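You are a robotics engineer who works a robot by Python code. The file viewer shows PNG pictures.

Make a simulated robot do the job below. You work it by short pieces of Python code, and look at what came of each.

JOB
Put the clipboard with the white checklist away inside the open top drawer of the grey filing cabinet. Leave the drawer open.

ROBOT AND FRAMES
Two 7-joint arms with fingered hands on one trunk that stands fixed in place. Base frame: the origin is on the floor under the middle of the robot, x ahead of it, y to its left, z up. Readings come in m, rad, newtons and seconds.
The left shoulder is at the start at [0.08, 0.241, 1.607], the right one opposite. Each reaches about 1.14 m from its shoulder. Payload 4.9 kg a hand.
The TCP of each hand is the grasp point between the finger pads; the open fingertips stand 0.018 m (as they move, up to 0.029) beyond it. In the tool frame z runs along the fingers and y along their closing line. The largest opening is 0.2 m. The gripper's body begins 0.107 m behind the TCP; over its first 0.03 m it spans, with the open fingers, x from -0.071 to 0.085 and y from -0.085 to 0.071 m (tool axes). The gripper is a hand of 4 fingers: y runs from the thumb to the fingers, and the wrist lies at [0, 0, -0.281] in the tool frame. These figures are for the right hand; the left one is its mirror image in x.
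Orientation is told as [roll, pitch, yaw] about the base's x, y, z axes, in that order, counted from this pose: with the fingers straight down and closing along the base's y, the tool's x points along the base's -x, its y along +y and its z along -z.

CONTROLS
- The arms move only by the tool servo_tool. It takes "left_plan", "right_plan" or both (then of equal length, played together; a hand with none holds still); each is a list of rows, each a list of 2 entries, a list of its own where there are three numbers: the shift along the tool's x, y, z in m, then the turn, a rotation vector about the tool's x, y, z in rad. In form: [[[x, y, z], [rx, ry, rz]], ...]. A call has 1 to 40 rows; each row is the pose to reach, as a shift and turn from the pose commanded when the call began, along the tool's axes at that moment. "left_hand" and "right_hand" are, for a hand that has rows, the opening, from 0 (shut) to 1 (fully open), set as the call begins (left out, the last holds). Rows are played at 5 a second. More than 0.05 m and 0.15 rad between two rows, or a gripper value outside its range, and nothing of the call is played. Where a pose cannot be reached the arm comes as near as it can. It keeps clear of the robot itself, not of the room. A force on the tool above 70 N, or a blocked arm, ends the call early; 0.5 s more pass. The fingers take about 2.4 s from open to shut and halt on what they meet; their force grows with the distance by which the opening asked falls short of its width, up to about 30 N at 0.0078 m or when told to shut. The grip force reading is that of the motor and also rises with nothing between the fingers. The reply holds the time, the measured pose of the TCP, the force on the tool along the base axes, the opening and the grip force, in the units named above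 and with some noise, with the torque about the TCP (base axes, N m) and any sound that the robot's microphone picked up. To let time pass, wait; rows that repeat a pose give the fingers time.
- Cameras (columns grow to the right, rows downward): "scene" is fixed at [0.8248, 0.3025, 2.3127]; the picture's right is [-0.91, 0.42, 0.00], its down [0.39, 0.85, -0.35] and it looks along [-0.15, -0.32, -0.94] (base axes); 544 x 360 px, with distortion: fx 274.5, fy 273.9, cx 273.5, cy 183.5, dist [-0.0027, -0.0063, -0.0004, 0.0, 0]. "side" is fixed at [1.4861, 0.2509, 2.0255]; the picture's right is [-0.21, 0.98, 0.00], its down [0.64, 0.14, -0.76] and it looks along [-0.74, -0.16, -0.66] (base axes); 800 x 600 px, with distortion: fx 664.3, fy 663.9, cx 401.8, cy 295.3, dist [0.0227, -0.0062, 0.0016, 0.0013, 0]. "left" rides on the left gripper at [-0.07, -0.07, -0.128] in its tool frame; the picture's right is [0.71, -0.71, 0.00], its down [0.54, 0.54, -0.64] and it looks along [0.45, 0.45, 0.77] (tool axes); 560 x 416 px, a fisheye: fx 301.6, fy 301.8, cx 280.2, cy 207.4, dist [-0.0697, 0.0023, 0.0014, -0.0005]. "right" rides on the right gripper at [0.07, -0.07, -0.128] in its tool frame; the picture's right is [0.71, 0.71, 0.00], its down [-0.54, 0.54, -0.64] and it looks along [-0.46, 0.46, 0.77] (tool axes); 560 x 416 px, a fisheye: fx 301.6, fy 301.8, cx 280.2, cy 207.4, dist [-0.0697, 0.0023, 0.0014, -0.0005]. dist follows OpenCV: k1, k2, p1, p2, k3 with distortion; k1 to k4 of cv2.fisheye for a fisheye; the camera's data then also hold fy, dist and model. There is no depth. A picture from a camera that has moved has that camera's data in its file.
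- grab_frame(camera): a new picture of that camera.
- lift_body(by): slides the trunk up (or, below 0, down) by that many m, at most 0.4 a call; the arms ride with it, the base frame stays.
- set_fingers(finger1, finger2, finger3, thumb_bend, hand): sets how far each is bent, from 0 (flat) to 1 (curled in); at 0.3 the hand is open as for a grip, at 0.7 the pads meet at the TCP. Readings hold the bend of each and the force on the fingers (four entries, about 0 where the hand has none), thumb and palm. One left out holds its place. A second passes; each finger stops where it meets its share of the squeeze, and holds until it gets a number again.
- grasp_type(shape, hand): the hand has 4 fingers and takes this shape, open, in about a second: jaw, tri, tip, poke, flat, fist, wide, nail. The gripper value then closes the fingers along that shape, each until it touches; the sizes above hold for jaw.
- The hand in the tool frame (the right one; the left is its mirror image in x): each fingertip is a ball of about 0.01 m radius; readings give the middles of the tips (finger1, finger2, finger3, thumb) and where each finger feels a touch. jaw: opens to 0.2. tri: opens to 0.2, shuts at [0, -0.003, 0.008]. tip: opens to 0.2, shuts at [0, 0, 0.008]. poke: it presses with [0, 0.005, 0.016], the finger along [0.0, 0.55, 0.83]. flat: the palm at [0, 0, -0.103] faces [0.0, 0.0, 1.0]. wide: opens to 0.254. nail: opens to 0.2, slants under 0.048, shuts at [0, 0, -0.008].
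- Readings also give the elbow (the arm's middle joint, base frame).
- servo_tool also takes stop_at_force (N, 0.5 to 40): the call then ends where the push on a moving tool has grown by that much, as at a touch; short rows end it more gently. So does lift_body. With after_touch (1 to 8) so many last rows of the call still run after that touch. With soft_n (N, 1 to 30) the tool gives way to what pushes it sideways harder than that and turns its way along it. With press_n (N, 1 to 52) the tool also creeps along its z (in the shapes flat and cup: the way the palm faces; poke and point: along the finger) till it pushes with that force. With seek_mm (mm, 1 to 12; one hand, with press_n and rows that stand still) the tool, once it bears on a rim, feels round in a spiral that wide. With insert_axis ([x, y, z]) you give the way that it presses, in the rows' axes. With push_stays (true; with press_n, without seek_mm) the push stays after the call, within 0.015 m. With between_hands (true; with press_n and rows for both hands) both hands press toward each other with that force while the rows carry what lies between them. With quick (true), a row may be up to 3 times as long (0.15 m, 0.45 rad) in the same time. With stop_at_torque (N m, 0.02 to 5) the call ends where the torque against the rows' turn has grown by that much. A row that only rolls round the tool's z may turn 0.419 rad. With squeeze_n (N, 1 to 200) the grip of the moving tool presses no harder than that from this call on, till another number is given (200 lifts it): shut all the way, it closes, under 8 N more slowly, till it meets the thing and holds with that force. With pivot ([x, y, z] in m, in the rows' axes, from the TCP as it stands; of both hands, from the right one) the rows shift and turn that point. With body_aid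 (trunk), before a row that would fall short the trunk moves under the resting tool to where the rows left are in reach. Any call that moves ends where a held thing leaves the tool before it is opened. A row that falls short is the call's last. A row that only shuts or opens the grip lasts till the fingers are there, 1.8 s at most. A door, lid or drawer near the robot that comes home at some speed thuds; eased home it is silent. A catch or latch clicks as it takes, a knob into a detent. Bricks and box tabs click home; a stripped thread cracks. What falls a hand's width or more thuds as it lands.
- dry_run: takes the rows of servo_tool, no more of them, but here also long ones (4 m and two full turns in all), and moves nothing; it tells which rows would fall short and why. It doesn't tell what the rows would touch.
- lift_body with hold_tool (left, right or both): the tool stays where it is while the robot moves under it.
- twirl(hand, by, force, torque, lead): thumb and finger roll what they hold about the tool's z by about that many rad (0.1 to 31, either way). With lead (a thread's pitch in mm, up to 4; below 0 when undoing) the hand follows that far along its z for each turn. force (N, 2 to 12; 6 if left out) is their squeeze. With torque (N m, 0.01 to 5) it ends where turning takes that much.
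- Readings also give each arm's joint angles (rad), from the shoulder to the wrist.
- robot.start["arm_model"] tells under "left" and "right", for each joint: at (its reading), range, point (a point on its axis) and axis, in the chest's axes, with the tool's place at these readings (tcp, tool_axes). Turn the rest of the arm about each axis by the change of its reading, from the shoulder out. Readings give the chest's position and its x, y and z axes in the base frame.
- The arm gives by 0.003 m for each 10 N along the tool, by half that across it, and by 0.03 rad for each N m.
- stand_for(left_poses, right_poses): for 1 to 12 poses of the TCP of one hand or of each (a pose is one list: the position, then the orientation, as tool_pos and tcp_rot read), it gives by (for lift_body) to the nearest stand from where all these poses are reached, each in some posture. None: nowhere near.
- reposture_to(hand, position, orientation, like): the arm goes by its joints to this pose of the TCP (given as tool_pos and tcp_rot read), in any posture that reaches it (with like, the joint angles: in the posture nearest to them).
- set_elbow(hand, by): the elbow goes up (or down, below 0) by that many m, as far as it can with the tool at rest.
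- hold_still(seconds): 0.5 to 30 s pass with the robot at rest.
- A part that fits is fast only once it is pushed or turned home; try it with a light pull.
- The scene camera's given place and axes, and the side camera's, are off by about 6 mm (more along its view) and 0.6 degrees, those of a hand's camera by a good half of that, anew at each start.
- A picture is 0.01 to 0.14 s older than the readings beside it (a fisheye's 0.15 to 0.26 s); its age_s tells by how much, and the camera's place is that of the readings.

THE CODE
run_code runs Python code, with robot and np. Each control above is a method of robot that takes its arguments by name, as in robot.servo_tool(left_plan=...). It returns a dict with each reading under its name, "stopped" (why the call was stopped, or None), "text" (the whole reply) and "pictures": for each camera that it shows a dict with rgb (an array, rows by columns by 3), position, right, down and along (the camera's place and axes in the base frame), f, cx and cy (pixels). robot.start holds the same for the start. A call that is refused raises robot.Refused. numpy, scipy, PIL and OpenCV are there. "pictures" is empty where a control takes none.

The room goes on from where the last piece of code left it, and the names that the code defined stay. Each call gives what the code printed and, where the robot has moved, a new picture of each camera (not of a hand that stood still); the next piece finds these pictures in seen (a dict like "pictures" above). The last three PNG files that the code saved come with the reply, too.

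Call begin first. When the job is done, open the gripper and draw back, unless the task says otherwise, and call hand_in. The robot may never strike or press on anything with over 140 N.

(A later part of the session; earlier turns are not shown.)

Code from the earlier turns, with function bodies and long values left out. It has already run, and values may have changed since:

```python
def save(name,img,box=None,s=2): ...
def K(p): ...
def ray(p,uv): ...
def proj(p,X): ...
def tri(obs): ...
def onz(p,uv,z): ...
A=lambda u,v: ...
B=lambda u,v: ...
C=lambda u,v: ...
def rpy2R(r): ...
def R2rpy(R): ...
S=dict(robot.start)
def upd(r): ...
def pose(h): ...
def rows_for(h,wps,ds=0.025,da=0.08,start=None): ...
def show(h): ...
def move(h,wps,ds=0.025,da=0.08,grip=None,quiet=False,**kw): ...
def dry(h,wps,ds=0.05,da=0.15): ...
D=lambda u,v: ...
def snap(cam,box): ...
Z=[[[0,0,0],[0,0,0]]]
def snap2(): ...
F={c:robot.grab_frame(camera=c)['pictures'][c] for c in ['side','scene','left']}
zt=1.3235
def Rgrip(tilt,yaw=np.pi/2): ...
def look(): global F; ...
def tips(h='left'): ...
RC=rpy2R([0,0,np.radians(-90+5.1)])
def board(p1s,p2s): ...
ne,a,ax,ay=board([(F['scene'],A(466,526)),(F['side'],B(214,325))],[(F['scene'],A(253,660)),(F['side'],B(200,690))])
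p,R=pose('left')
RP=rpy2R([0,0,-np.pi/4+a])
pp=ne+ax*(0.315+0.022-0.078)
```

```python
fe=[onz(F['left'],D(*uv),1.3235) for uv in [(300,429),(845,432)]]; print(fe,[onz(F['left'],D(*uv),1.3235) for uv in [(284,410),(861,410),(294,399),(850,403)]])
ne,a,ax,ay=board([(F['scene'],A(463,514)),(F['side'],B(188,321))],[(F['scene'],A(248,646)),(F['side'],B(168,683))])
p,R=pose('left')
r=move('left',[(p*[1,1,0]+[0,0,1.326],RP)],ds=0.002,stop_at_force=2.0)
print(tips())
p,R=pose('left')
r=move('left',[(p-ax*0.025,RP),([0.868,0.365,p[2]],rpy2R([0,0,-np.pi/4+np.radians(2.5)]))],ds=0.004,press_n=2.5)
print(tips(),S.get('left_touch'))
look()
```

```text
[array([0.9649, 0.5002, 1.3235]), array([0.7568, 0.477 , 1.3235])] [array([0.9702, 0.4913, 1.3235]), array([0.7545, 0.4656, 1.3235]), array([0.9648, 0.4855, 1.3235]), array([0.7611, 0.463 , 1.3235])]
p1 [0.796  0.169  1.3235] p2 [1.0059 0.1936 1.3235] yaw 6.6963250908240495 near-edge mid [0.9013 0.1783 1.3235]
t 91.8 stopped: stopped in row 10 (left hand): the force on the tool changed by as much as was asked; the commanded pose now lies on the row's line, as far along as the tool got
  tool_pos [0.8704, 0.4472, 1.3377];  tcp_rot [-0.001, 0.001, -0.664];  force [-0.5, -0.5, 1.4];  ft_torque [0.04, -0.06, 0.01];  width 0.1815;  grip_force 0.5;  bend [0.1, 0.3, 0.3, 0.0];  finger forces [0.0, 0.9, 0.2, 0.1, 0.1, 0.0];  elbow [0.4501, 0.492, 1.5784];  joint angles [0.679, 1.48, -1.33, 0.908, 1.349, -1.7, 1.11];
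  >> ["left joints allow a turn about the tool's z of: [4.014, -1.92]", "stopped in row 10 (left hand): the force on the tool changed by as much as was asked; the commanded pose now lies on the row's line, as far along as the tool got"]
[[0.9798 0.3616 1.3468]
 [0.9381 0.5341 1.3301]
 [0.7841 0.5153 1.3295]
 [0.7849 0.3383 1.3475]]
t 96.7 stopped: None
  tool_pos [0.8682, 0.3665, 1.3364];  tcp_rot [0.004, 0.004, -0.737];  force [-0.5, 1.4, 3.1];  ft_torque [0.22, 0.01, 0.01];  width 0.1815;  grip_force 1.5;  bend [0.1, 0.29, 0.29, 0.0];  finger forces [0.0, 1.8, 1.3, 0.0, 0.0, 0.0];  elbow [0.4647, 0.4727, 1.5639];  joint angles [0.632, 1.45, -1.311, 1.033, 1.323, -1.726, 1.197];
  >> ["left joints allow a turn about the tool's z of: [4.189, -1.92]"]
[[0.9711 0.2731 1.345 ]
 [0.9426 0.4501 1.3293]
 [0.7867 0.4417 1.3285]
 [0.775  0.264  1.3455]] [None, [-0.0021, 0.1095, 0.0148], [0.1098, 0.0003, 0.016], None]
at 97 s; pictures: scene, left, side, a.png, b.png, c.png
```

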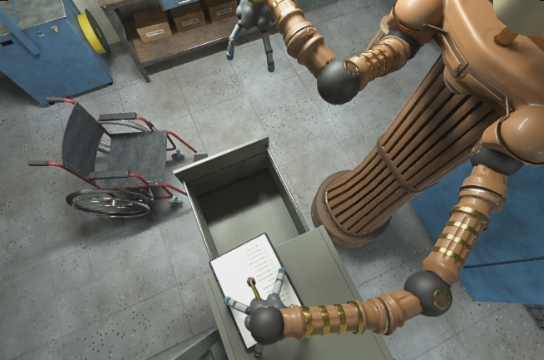

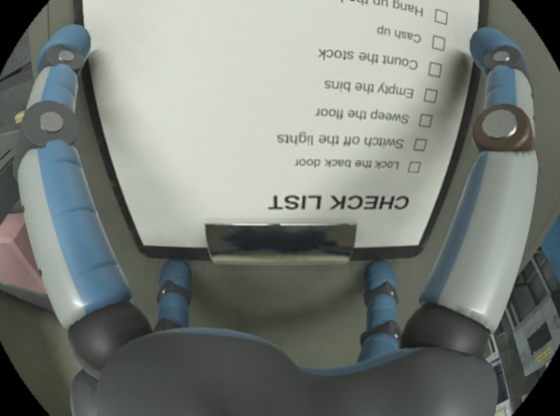

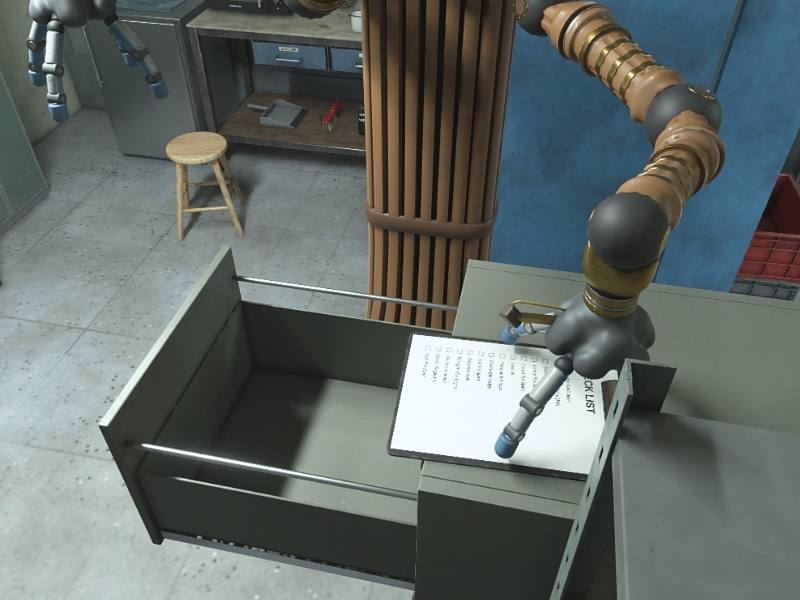

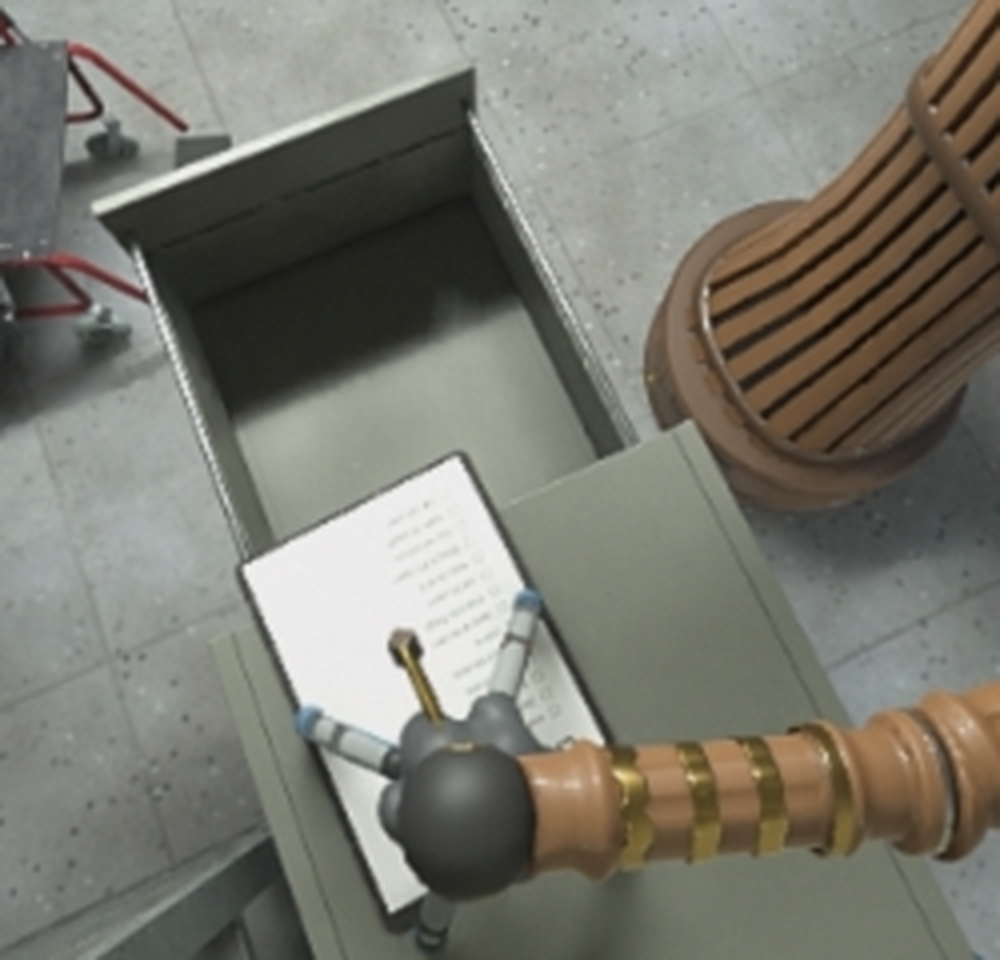

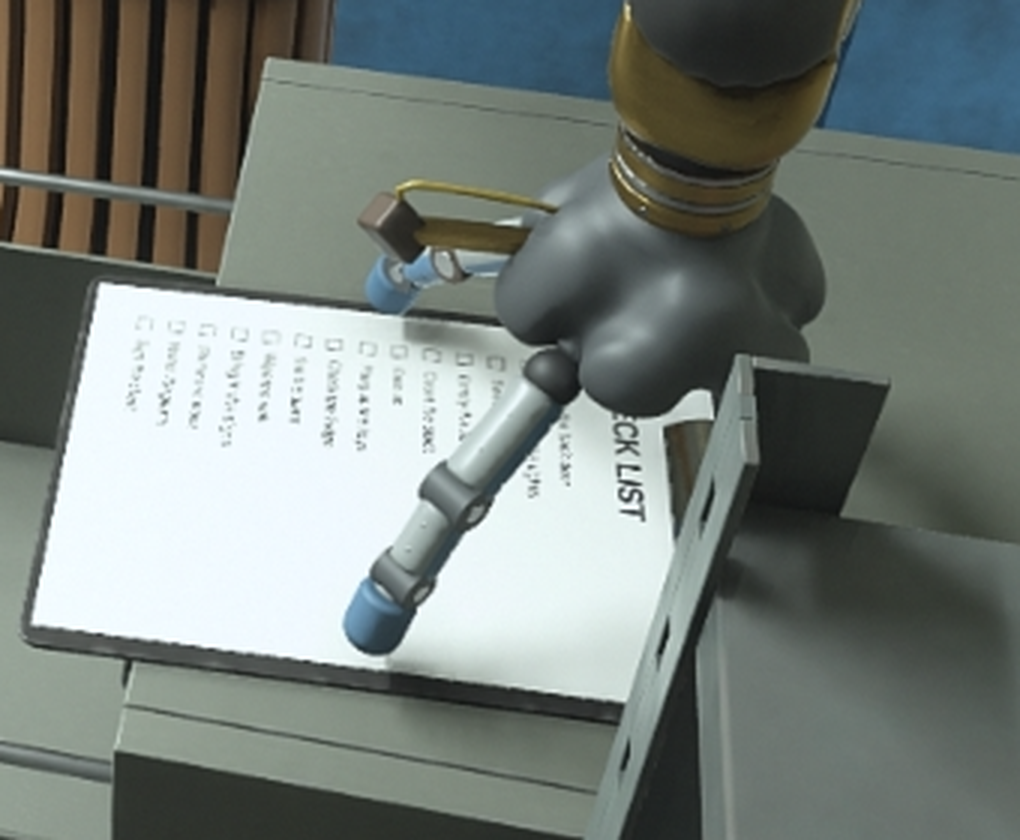

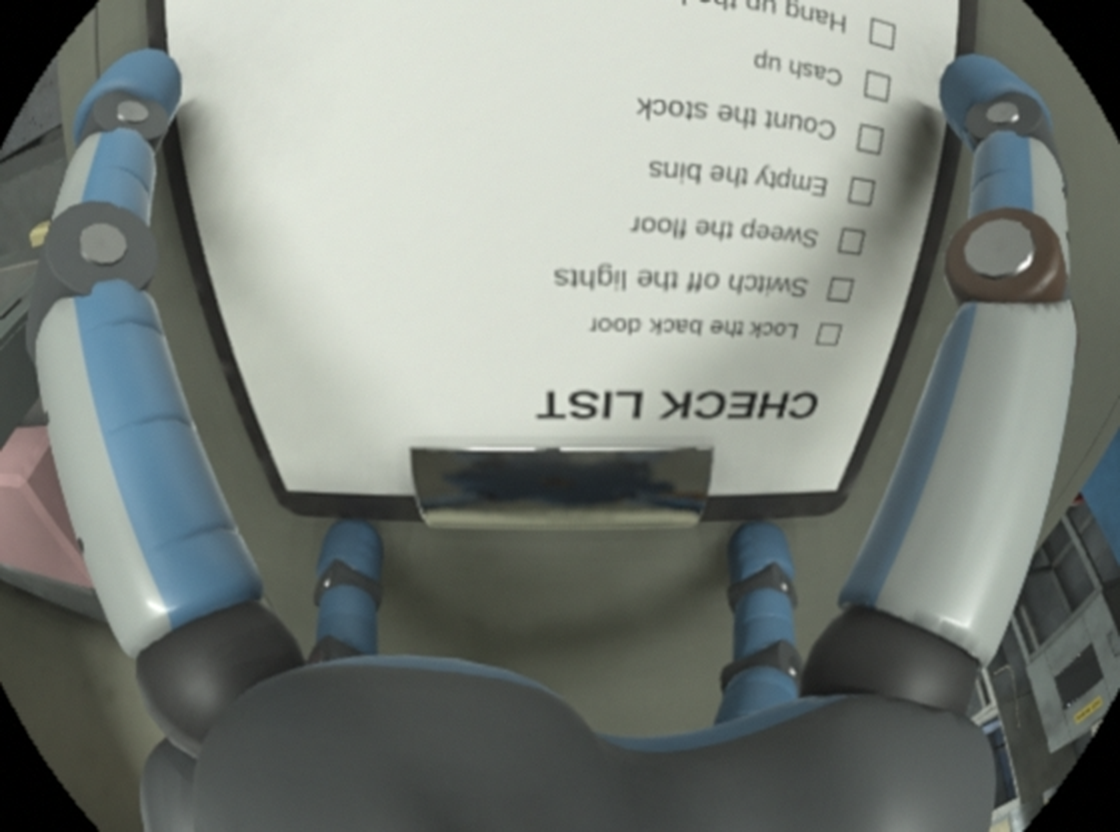

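```python
ne,a,ax,ay=board([(F['scene'],A(459,456)),(F['side'],B(98,281))],[(F['scene'],A(244,568)),(F['side'],B(33,625))])
p,R=pose('left')
dy=0.054-ne[1]; print(dy)
r=move('left',[([0.865,p[1]+dy+0.002,p[2]],rpy2R([0,0,-np.pi/4]))],ds=0.003,press_n=2.5)
p,R=pose('left')
r=move('left',[(p+[0,0.012,0.006],R),(p+[0,0.015,0.06],R)],ds=0.008)
look()
save('b.png',F['side']['rgb'],(330,240,670,520),3)
```

```text
p1 [0.7778 0.1203 1.3235] p2 [0.988  0.1323 1.3235] yaw 3.261113387988891 near-edge mid [0.883  0.1233 1.3235]
-0.06930976575577039
t 101.7 stopped: None
  tool_pos [0.8642, 0.2975, 1.3365];  tcp_rot [-0.005, -0.004, -0.787];  force [0.5, 1.8, 2.1];  ft_torque [0.18, -0.01, 0.0];  width 0.1815;  grip_force 2.3;  bend [0.1, 0.29, 0.29, 0.0];  finger forces [0.1, 1.6, 1.3, 0.0, 0.0, 0.0];  elbow [0.474, 0.4465, 1.5582];  joint angles [0.574, 1.431, -1.286, 1.091, 1.314, -1.749, 1.258];
  >> ["left joints allow a turn about the tool's z of: [4.189, -1.745]"]
t 102.7 stopped: stopped in row 3 (left hand): the held thing left the tool; the commanded pose is now the measured one
  tool_pos [0.8651, 0.3047, 1.3391];  tcp_rot [-0.004, -0.012, -0.785];  force [-0.2, 0.5, -0.6];  ft_torque [0.04, -0.03, -0.03];  width 0.1814;  grip_force 0.0;  bend [0.1, 0.3, 0.3, 0.0];  finger forces [0.0, 0.0, 0.1, 0.0, 0.0, 0.0];  elbow [0.4731, 0.4539, 1.557];  joint angles [0.585, 1.429, -1.278, 1.096, 1.311, -1.749, 1.251];
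  >> ["left joints allow a turn about the tool's z of: [4.189, -1.745]", 'stopped in row 3 (left hand): the held thing left the tool; the commanded pose is now the measured one']
at 103 s; pictures: scene, left, side, a.png, c.png, b.png
```

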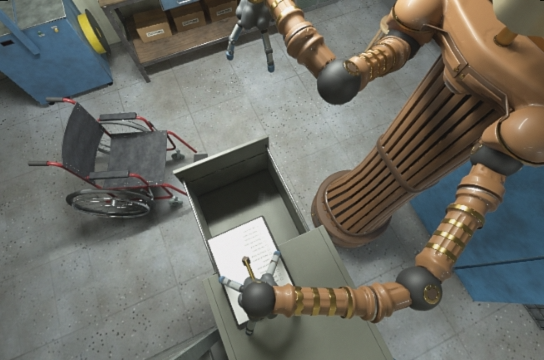

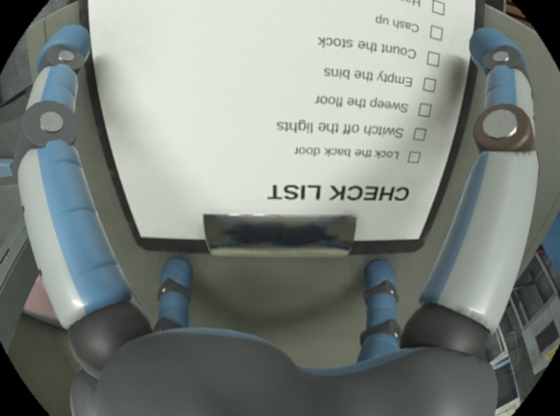

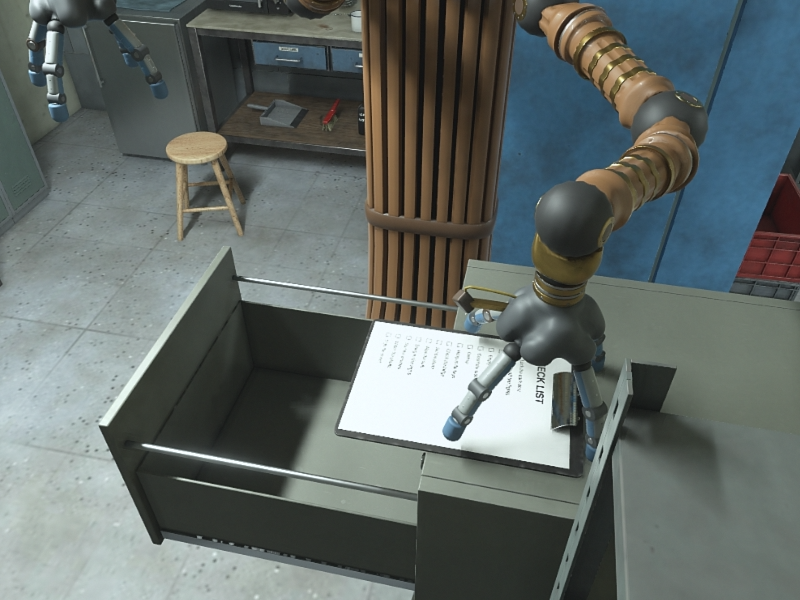

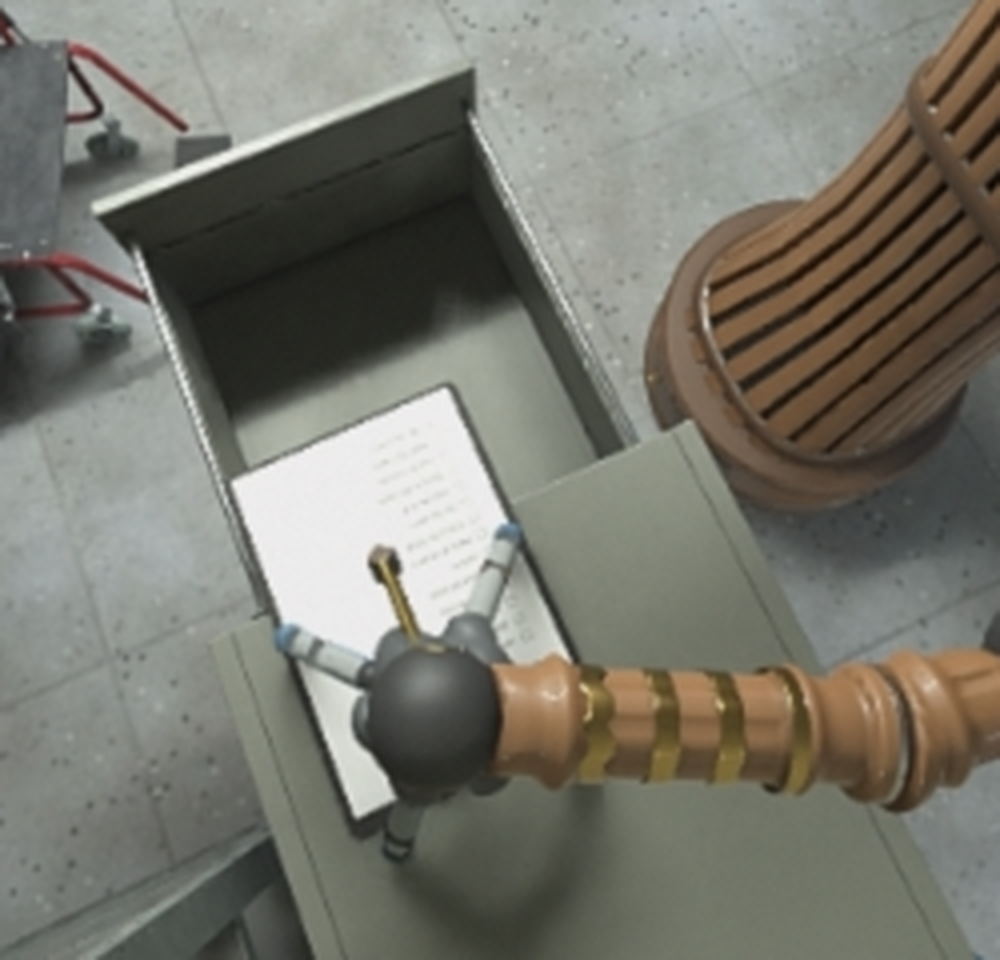

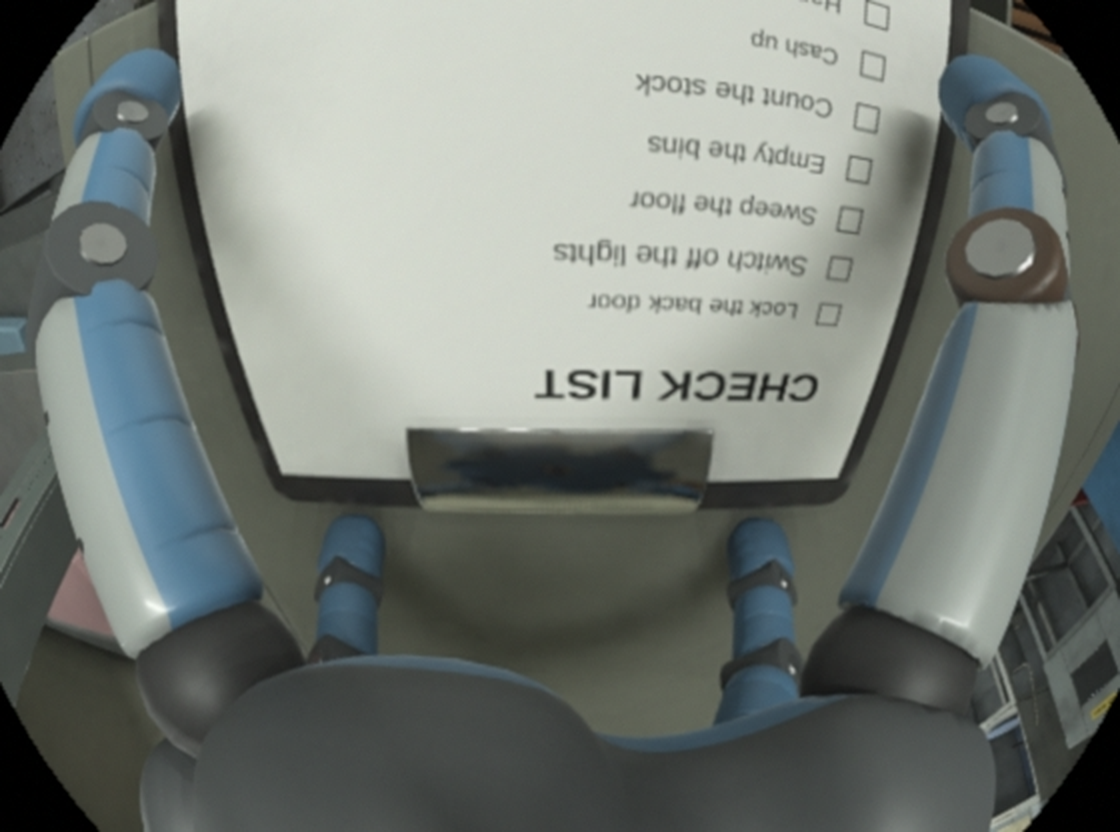

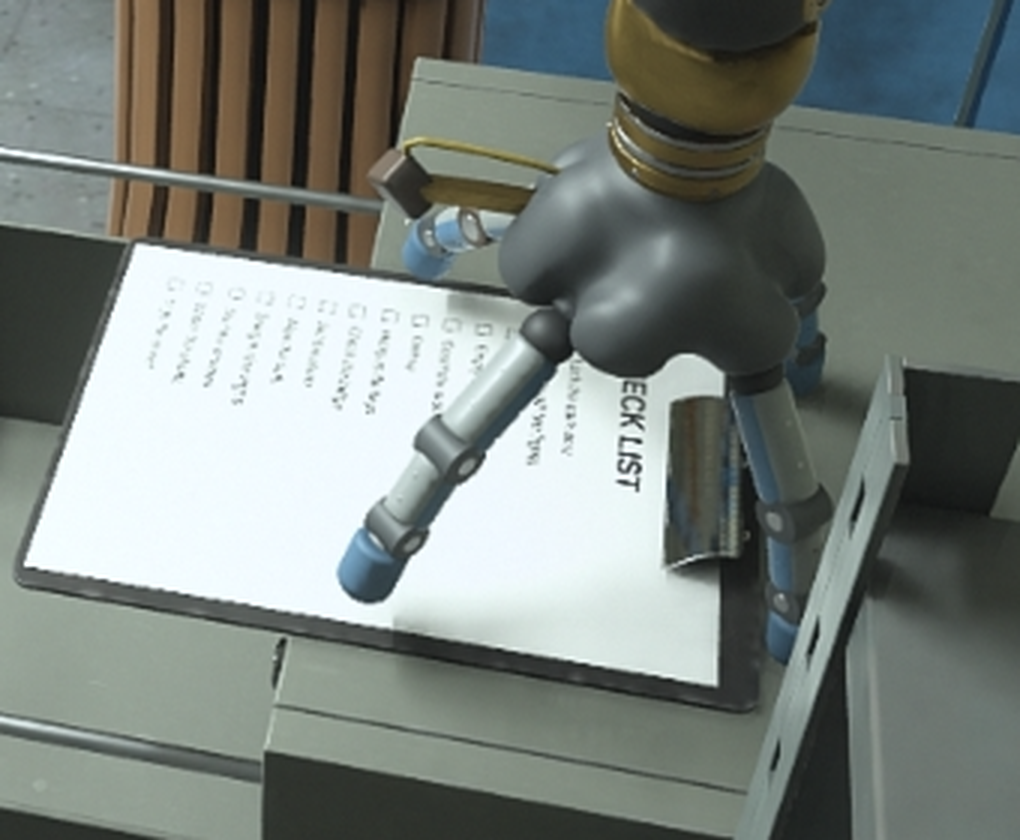

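```python
B2=lambda u,v:(330+u/3-.5,240+v/3-.5)
ne,a,ax,ay=board([(F['scene'],A(447,387)),(F['side'],B2(134,243))],[(F['scene'],A(232,483)),(F['side'],B2(25,567))])
o,d=ray(F['side'],B2(277,662)); print('lock',o+d*(0.173-o[1])/d[1])
p,R=pose('left')
r=move('left',[(p+[0,0.004,0.075],R)],ds=0.012)
upd(robot.grasp_type(shape='wide',hand='left'))
RG=Rgrip(np.radians(17),-np.pi/2)
r=move('left',[([ne[0],0.155,1.40],RG)],ds=0.02,da=0.06,grip=1.0)
upd(robot.set_fingers(finger3=1.0,finger1=0.37,hand='left'));upd(robot.hold_still(seconds=2));upd(robot.set_fingers(finger3=1.0,finger1=0.37,hand='left'))
print(S['left_fingertips']);print(tips())
def look():
    global F
    F={c:robot.grab_frame(camera=c)['pictures'][c] for c in ['side','scene','left']}
    save('a.png',F['scene']['rgb'],(150,120,400,360),4)
    save('b.png',F['side']['rgb'],(330,240,670,520),3)
    save('c.png',F['left']['rgb'],None,2)
look()
```

```text
p1 [0.762  0.0575 1.3235] p2 [0.9723 0.0584 1.3235] yaw 0.2544423604165734 near-edge mid [0.8672 0.0549 1.3235]
lock [0.9978 0.173  1.3236]
t 105.0 stopped: None
  tool_pos [0.865, 0.3091, 1.4146];  tcp_rot [-0.004, -0.012, -0.785];  force [0.0, 0.3, 0.7];  ft_torque [0.02, 0.03, 0.02];  width 0.1814;  grip_force 0.1;  bend [0.1, 0.3, 0.3, 0.0];  finger forces [0.0, 0.0, 0.1, 0.1, 0.1, 0.0];  elbow [0.4782, 0.45, 1.5978];  joint angles [0.571, 1.508, -1.222, 1.068, 1.344, -1.829, 1.241];
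  >> ["left joints allow a turn about the tool's z of: [4.189, -1.745]"]
t 109.2 stopped: None
  tool_pos [0.868, 0.1536, 1.3981];  tcp_rot [0.0, -0.294, -1.568];  force [0.8, -0.3, 0.1];  ft_torque [0.02, -0.02, 0.03];  width 0.2538;  grip_force 0.2;  bend [0.12, 0.11, 0.11, 0.0];  finger forces [0.0, 0.0, 0.0, 0.0, 0.1, 0.0];  elbow [0.4971, 0.4027, 1.5649];  joint angles [0.459, 1.417, -1.138, 1.08, 1.468, -1.707, 0.59];
  >> ["left joints allow a turn about the tool's z of: [3.491, -2.443]"]
[[-0.0932, 0.0003, 0.0081], [0.0005, 0.1381, -0.0084], [-0.0264, 0.0, -0.0547], [0.0001, -0.137, -0.0123]]
[[0.868  0.0648 1.4176]
 [1.0056 0.1595 1.4058]
 [0.8676 0.147  1.4582]
 [0.7305 0.1597 1.4102]]
at 113 s; pictures: scene, left, side, a.png, b.png, c.png
```

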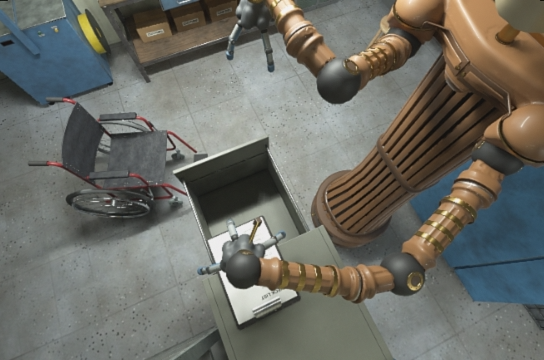

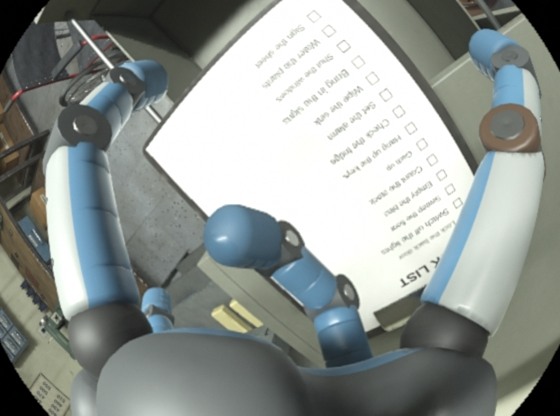

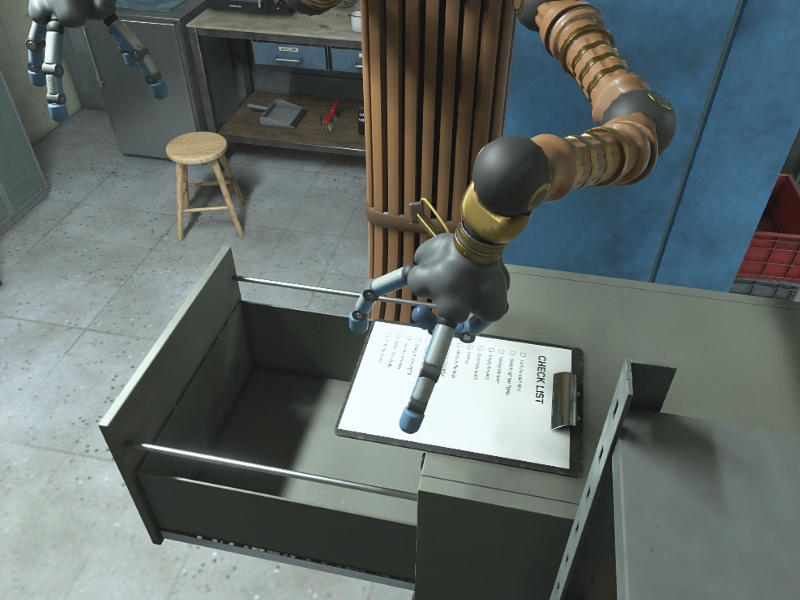

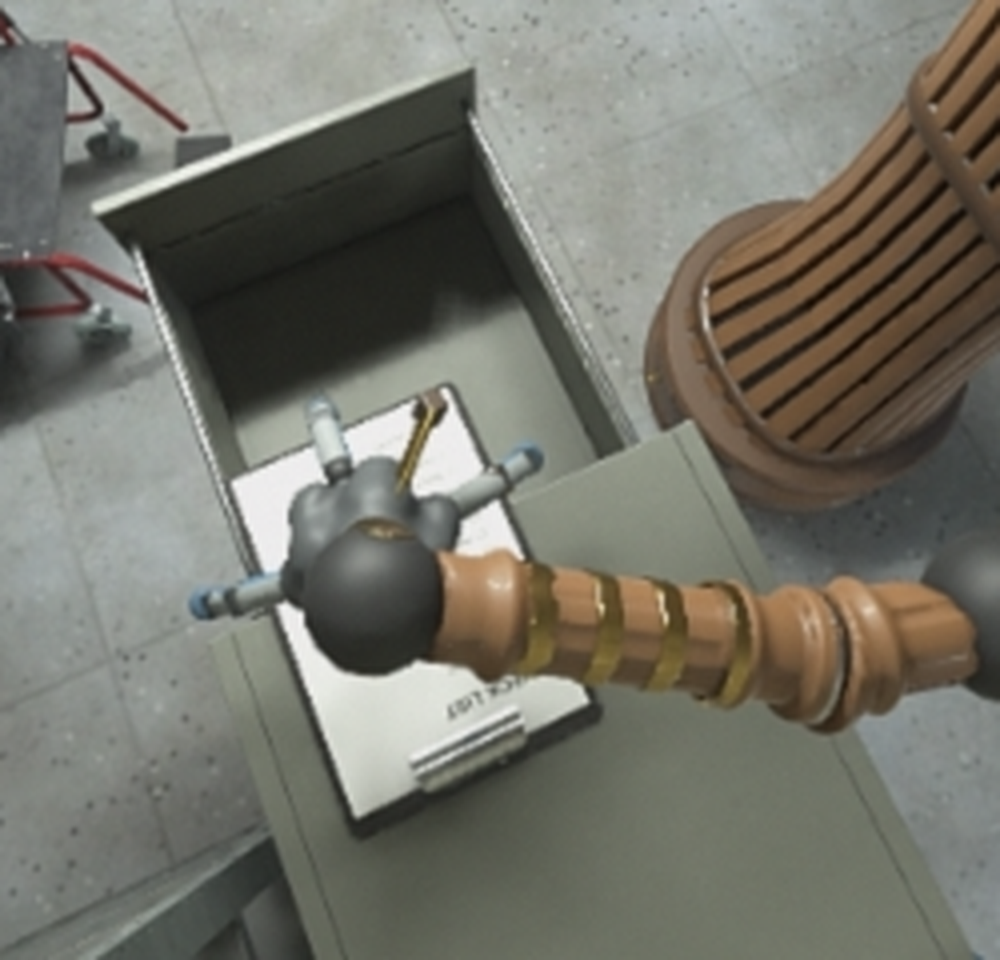

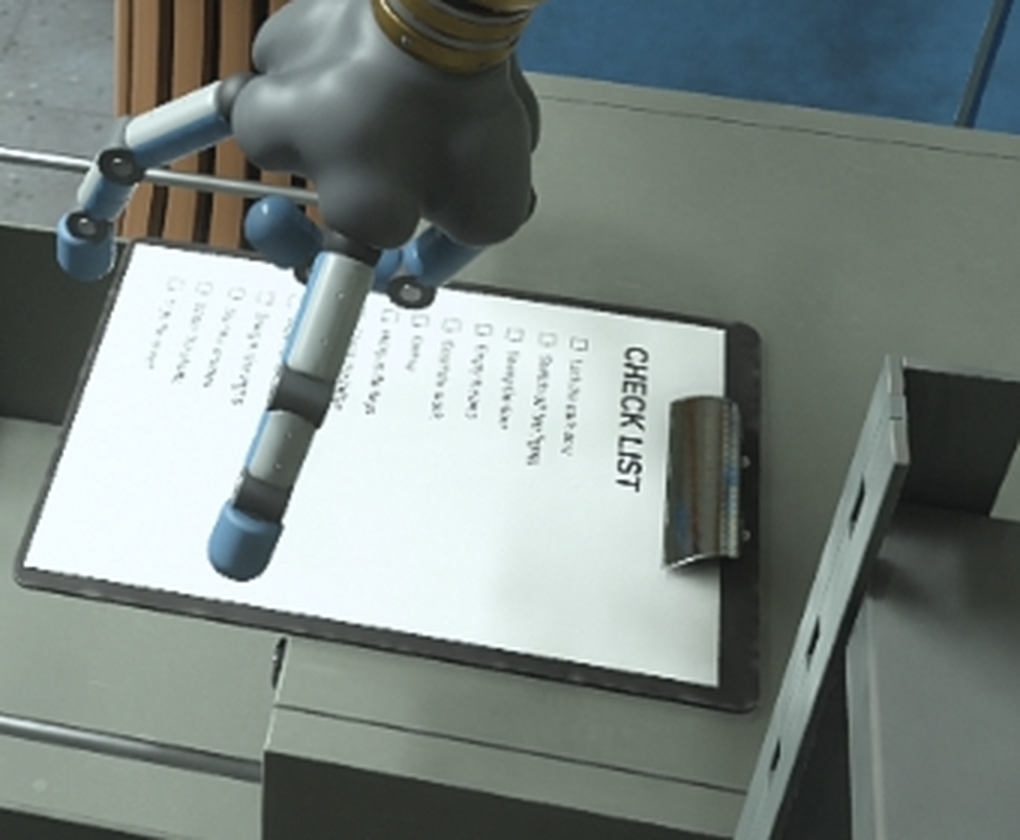

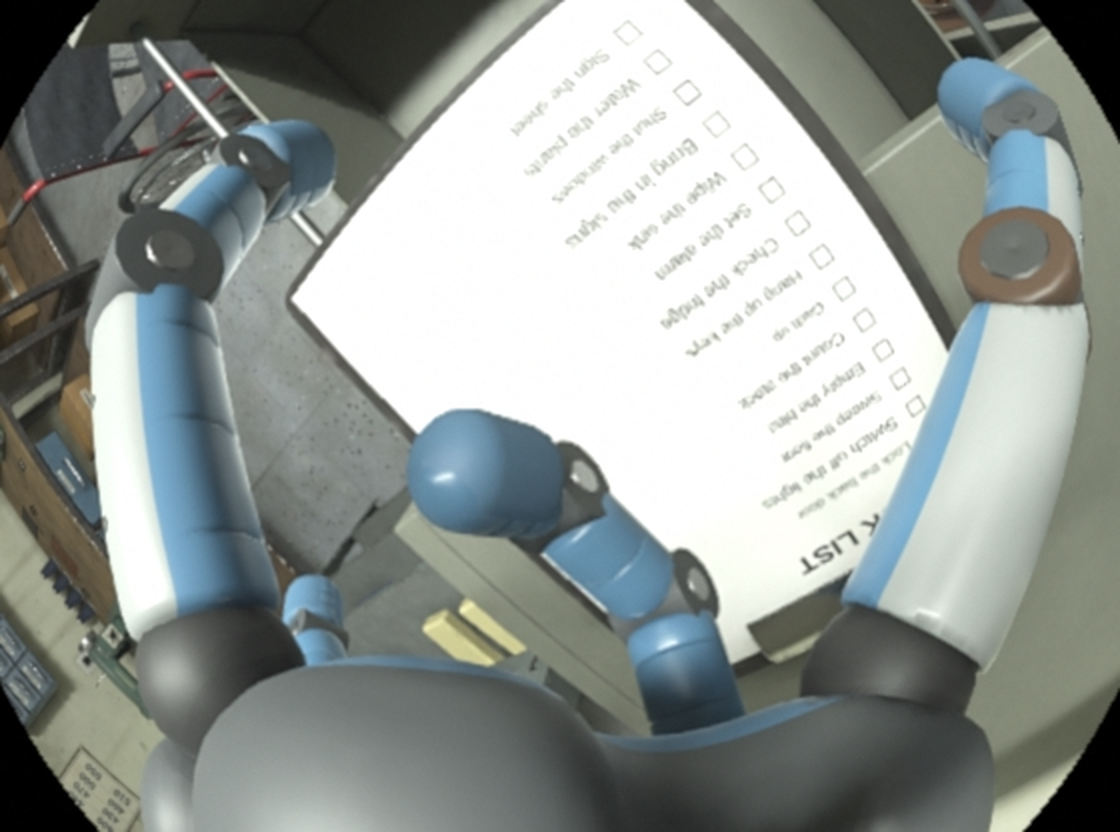

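```python
print('cab edge',[onz(F['left'],D(*uv),1.32) for uv in [(866,172),(935,112),(1045,28),(396,530)]])
print('board',[onz(F['left'],D(*uv),1.3235) for uv in [(286,299),(562,0),(716,0),(862,172),(412,443)]])
upd(robot.set_fingers(finger1=0.42,hand='left'))
RG=Rgrip(np.radians(20),-np.pi/2)
r=move('left',[([0.867,0.154,1.345],RG)],ds=0.01,da=0.03)
print(tips())
look()
```

```text
cab edge [array([0.7533, 0.1771, 1.32  ]), array([0.7113, 0.1747, 1.32  ]), array([0.6265, 0.1741, 1.32  ]), array([1.0351, 0.1753, 1.32  ])]
board [array([0.9755, 0.0543, 1.3235]), array([0.796 , 0.0571, 1.3235]), array([0.7547, 0.094 , 1.3235]), array([0.7554, 0.1754, 1.3235]), array([0.9799, 0.1464, 1.3235])]
t 116.2 stopped: None
  tool_pos [0.8655, 0.1534, 1.3455];  tcp_rot [0.002, -0.345, -1.57];  force [0.6, 0.9, 0.4];  ft_torque [-0.01, -0.01, 0.01];  width 0.1448;  grip_force 0.1;  bend [0.42, 0.11, 1.0, 0.0];  finger forces [0.1, 0.1, 0.1, 0.1, 0.1, 0.0];  elbow [0.4858, 0.4136, 1.5291];  joint angles [0.485, 1.34, -1.155, 1.098, 1.461, -1.635, 0.559];
  >> ["left joints allow a turn about the tool's z of: [3.491, -2.443]"]
[[0.8662 0.0755 1.3655]
 [1.0036 0.1569 1.3535]
 [0.8657 0.1478 1.4081]
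 [0.7285 0.1575 1.3568]]
at 116 s; pictures: scene, left, side, a.png, b.png, c.png
```

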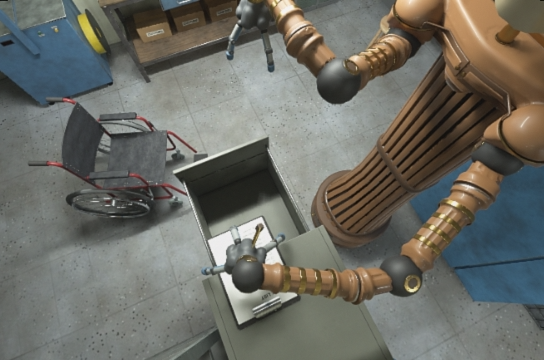

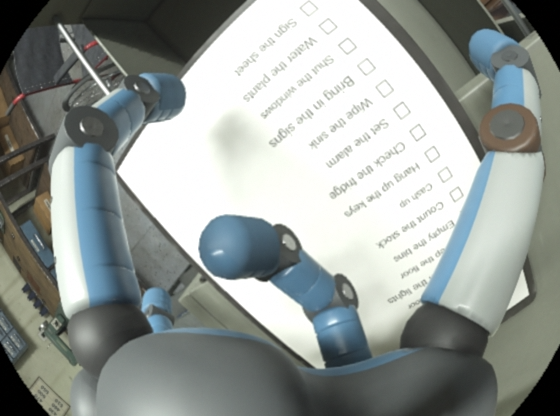

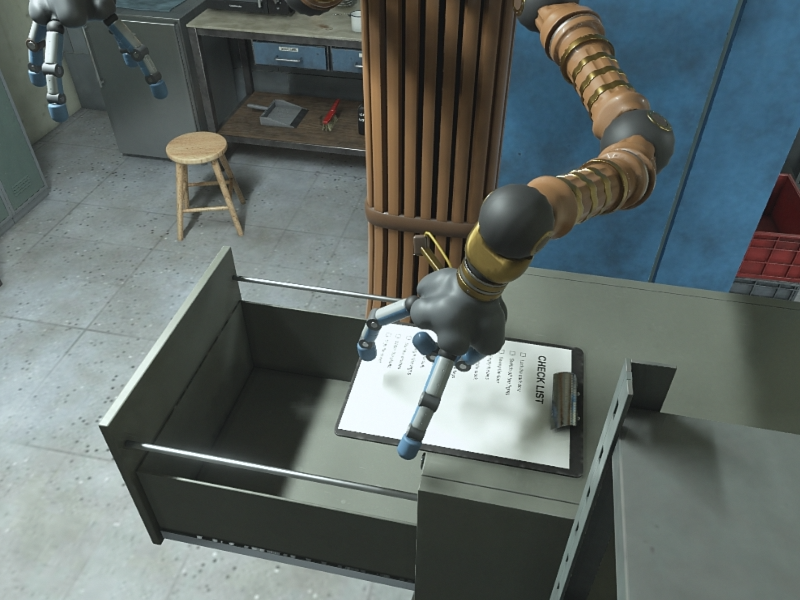

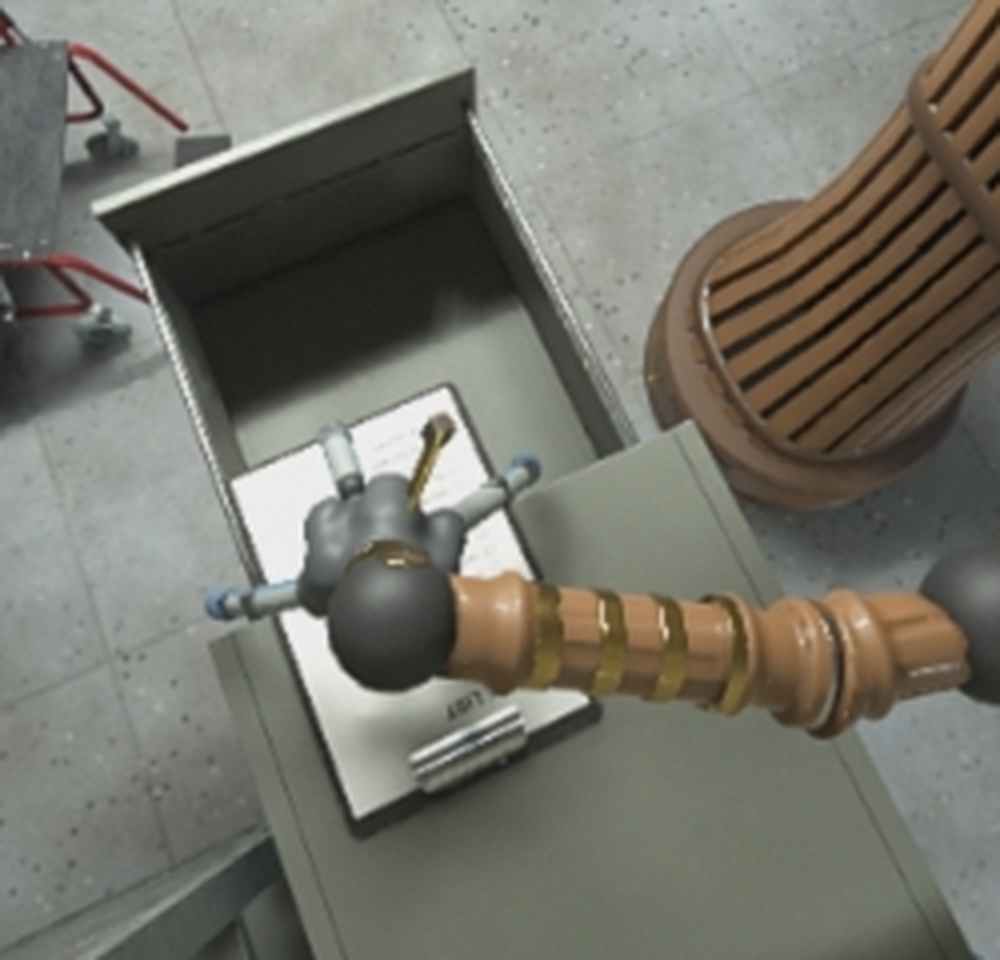

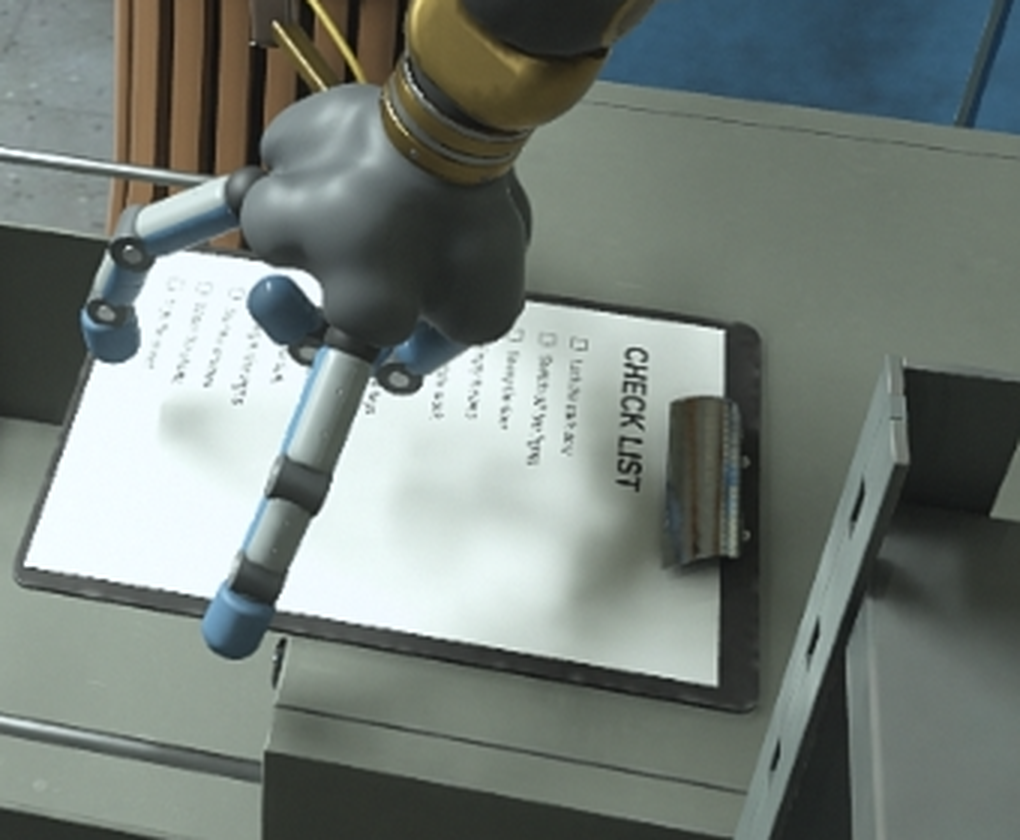

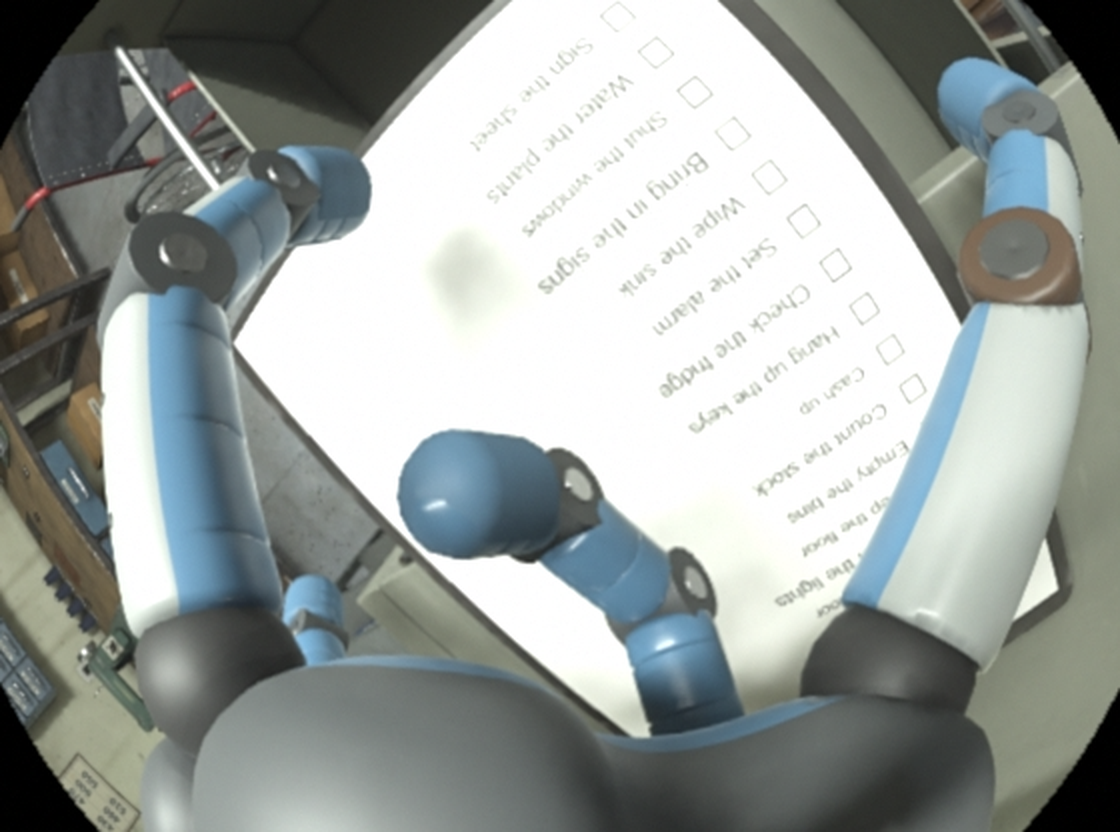

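```python
o,d=ray(F['side'],B2(399,379)); print('knuckle',o+d*(0.875-o[0])/d[0])
o,d=ray(F['side'],B2(110,335)); print('f1 tip',o+d*(0.866-o[0])/d[0])
r=move('left',[([0.867,0.154,1.318],RG)],ds=0.002,stop_at_force=2.0)
print(tips(),S.get('left_touch'))
look()
```

```text
knuckle [0.875  0.2041 1.3737]
f1 tip [0.866  0.0691 1.3637]
t 119.3 stopped: None
  tool_pos [0.8678, 0.1535, 1.3183];  tcp_rot [0.001, -0.347, -1.577];  force [0.1, -0.7, 0.9];  ft_torque [0.04, -0.02, -0.03];  width 0.1448;  grip_force 0.0;  bend [0.42, 0.11, 1.0, 0.0];  finger forces [0.0, 0.0, 0.0, 0.0, 0.1, 0.1];  elbow [0.4854, 0.4088, 1.5144];  joint angles [0.482, 1.307, -1.162, 1.084, 1.438, -1.613, 0.532];
  >> ["left joints allow a turn about the tool's z of: [3.491, -2.443]"]
[[0.8679 0.0756 1.3385]
 [1.0059 0.156  1.3262]
 [0.868  0.1481 1.3809]
 [0.7308 0.1586 1.3297]] [None, [-0.001, 0.1093, 0.0147], [0.1089, -0.0013, 0.015], None]
at 119 s; pictures: scene, left, side, a.png, b.png, c.png
```

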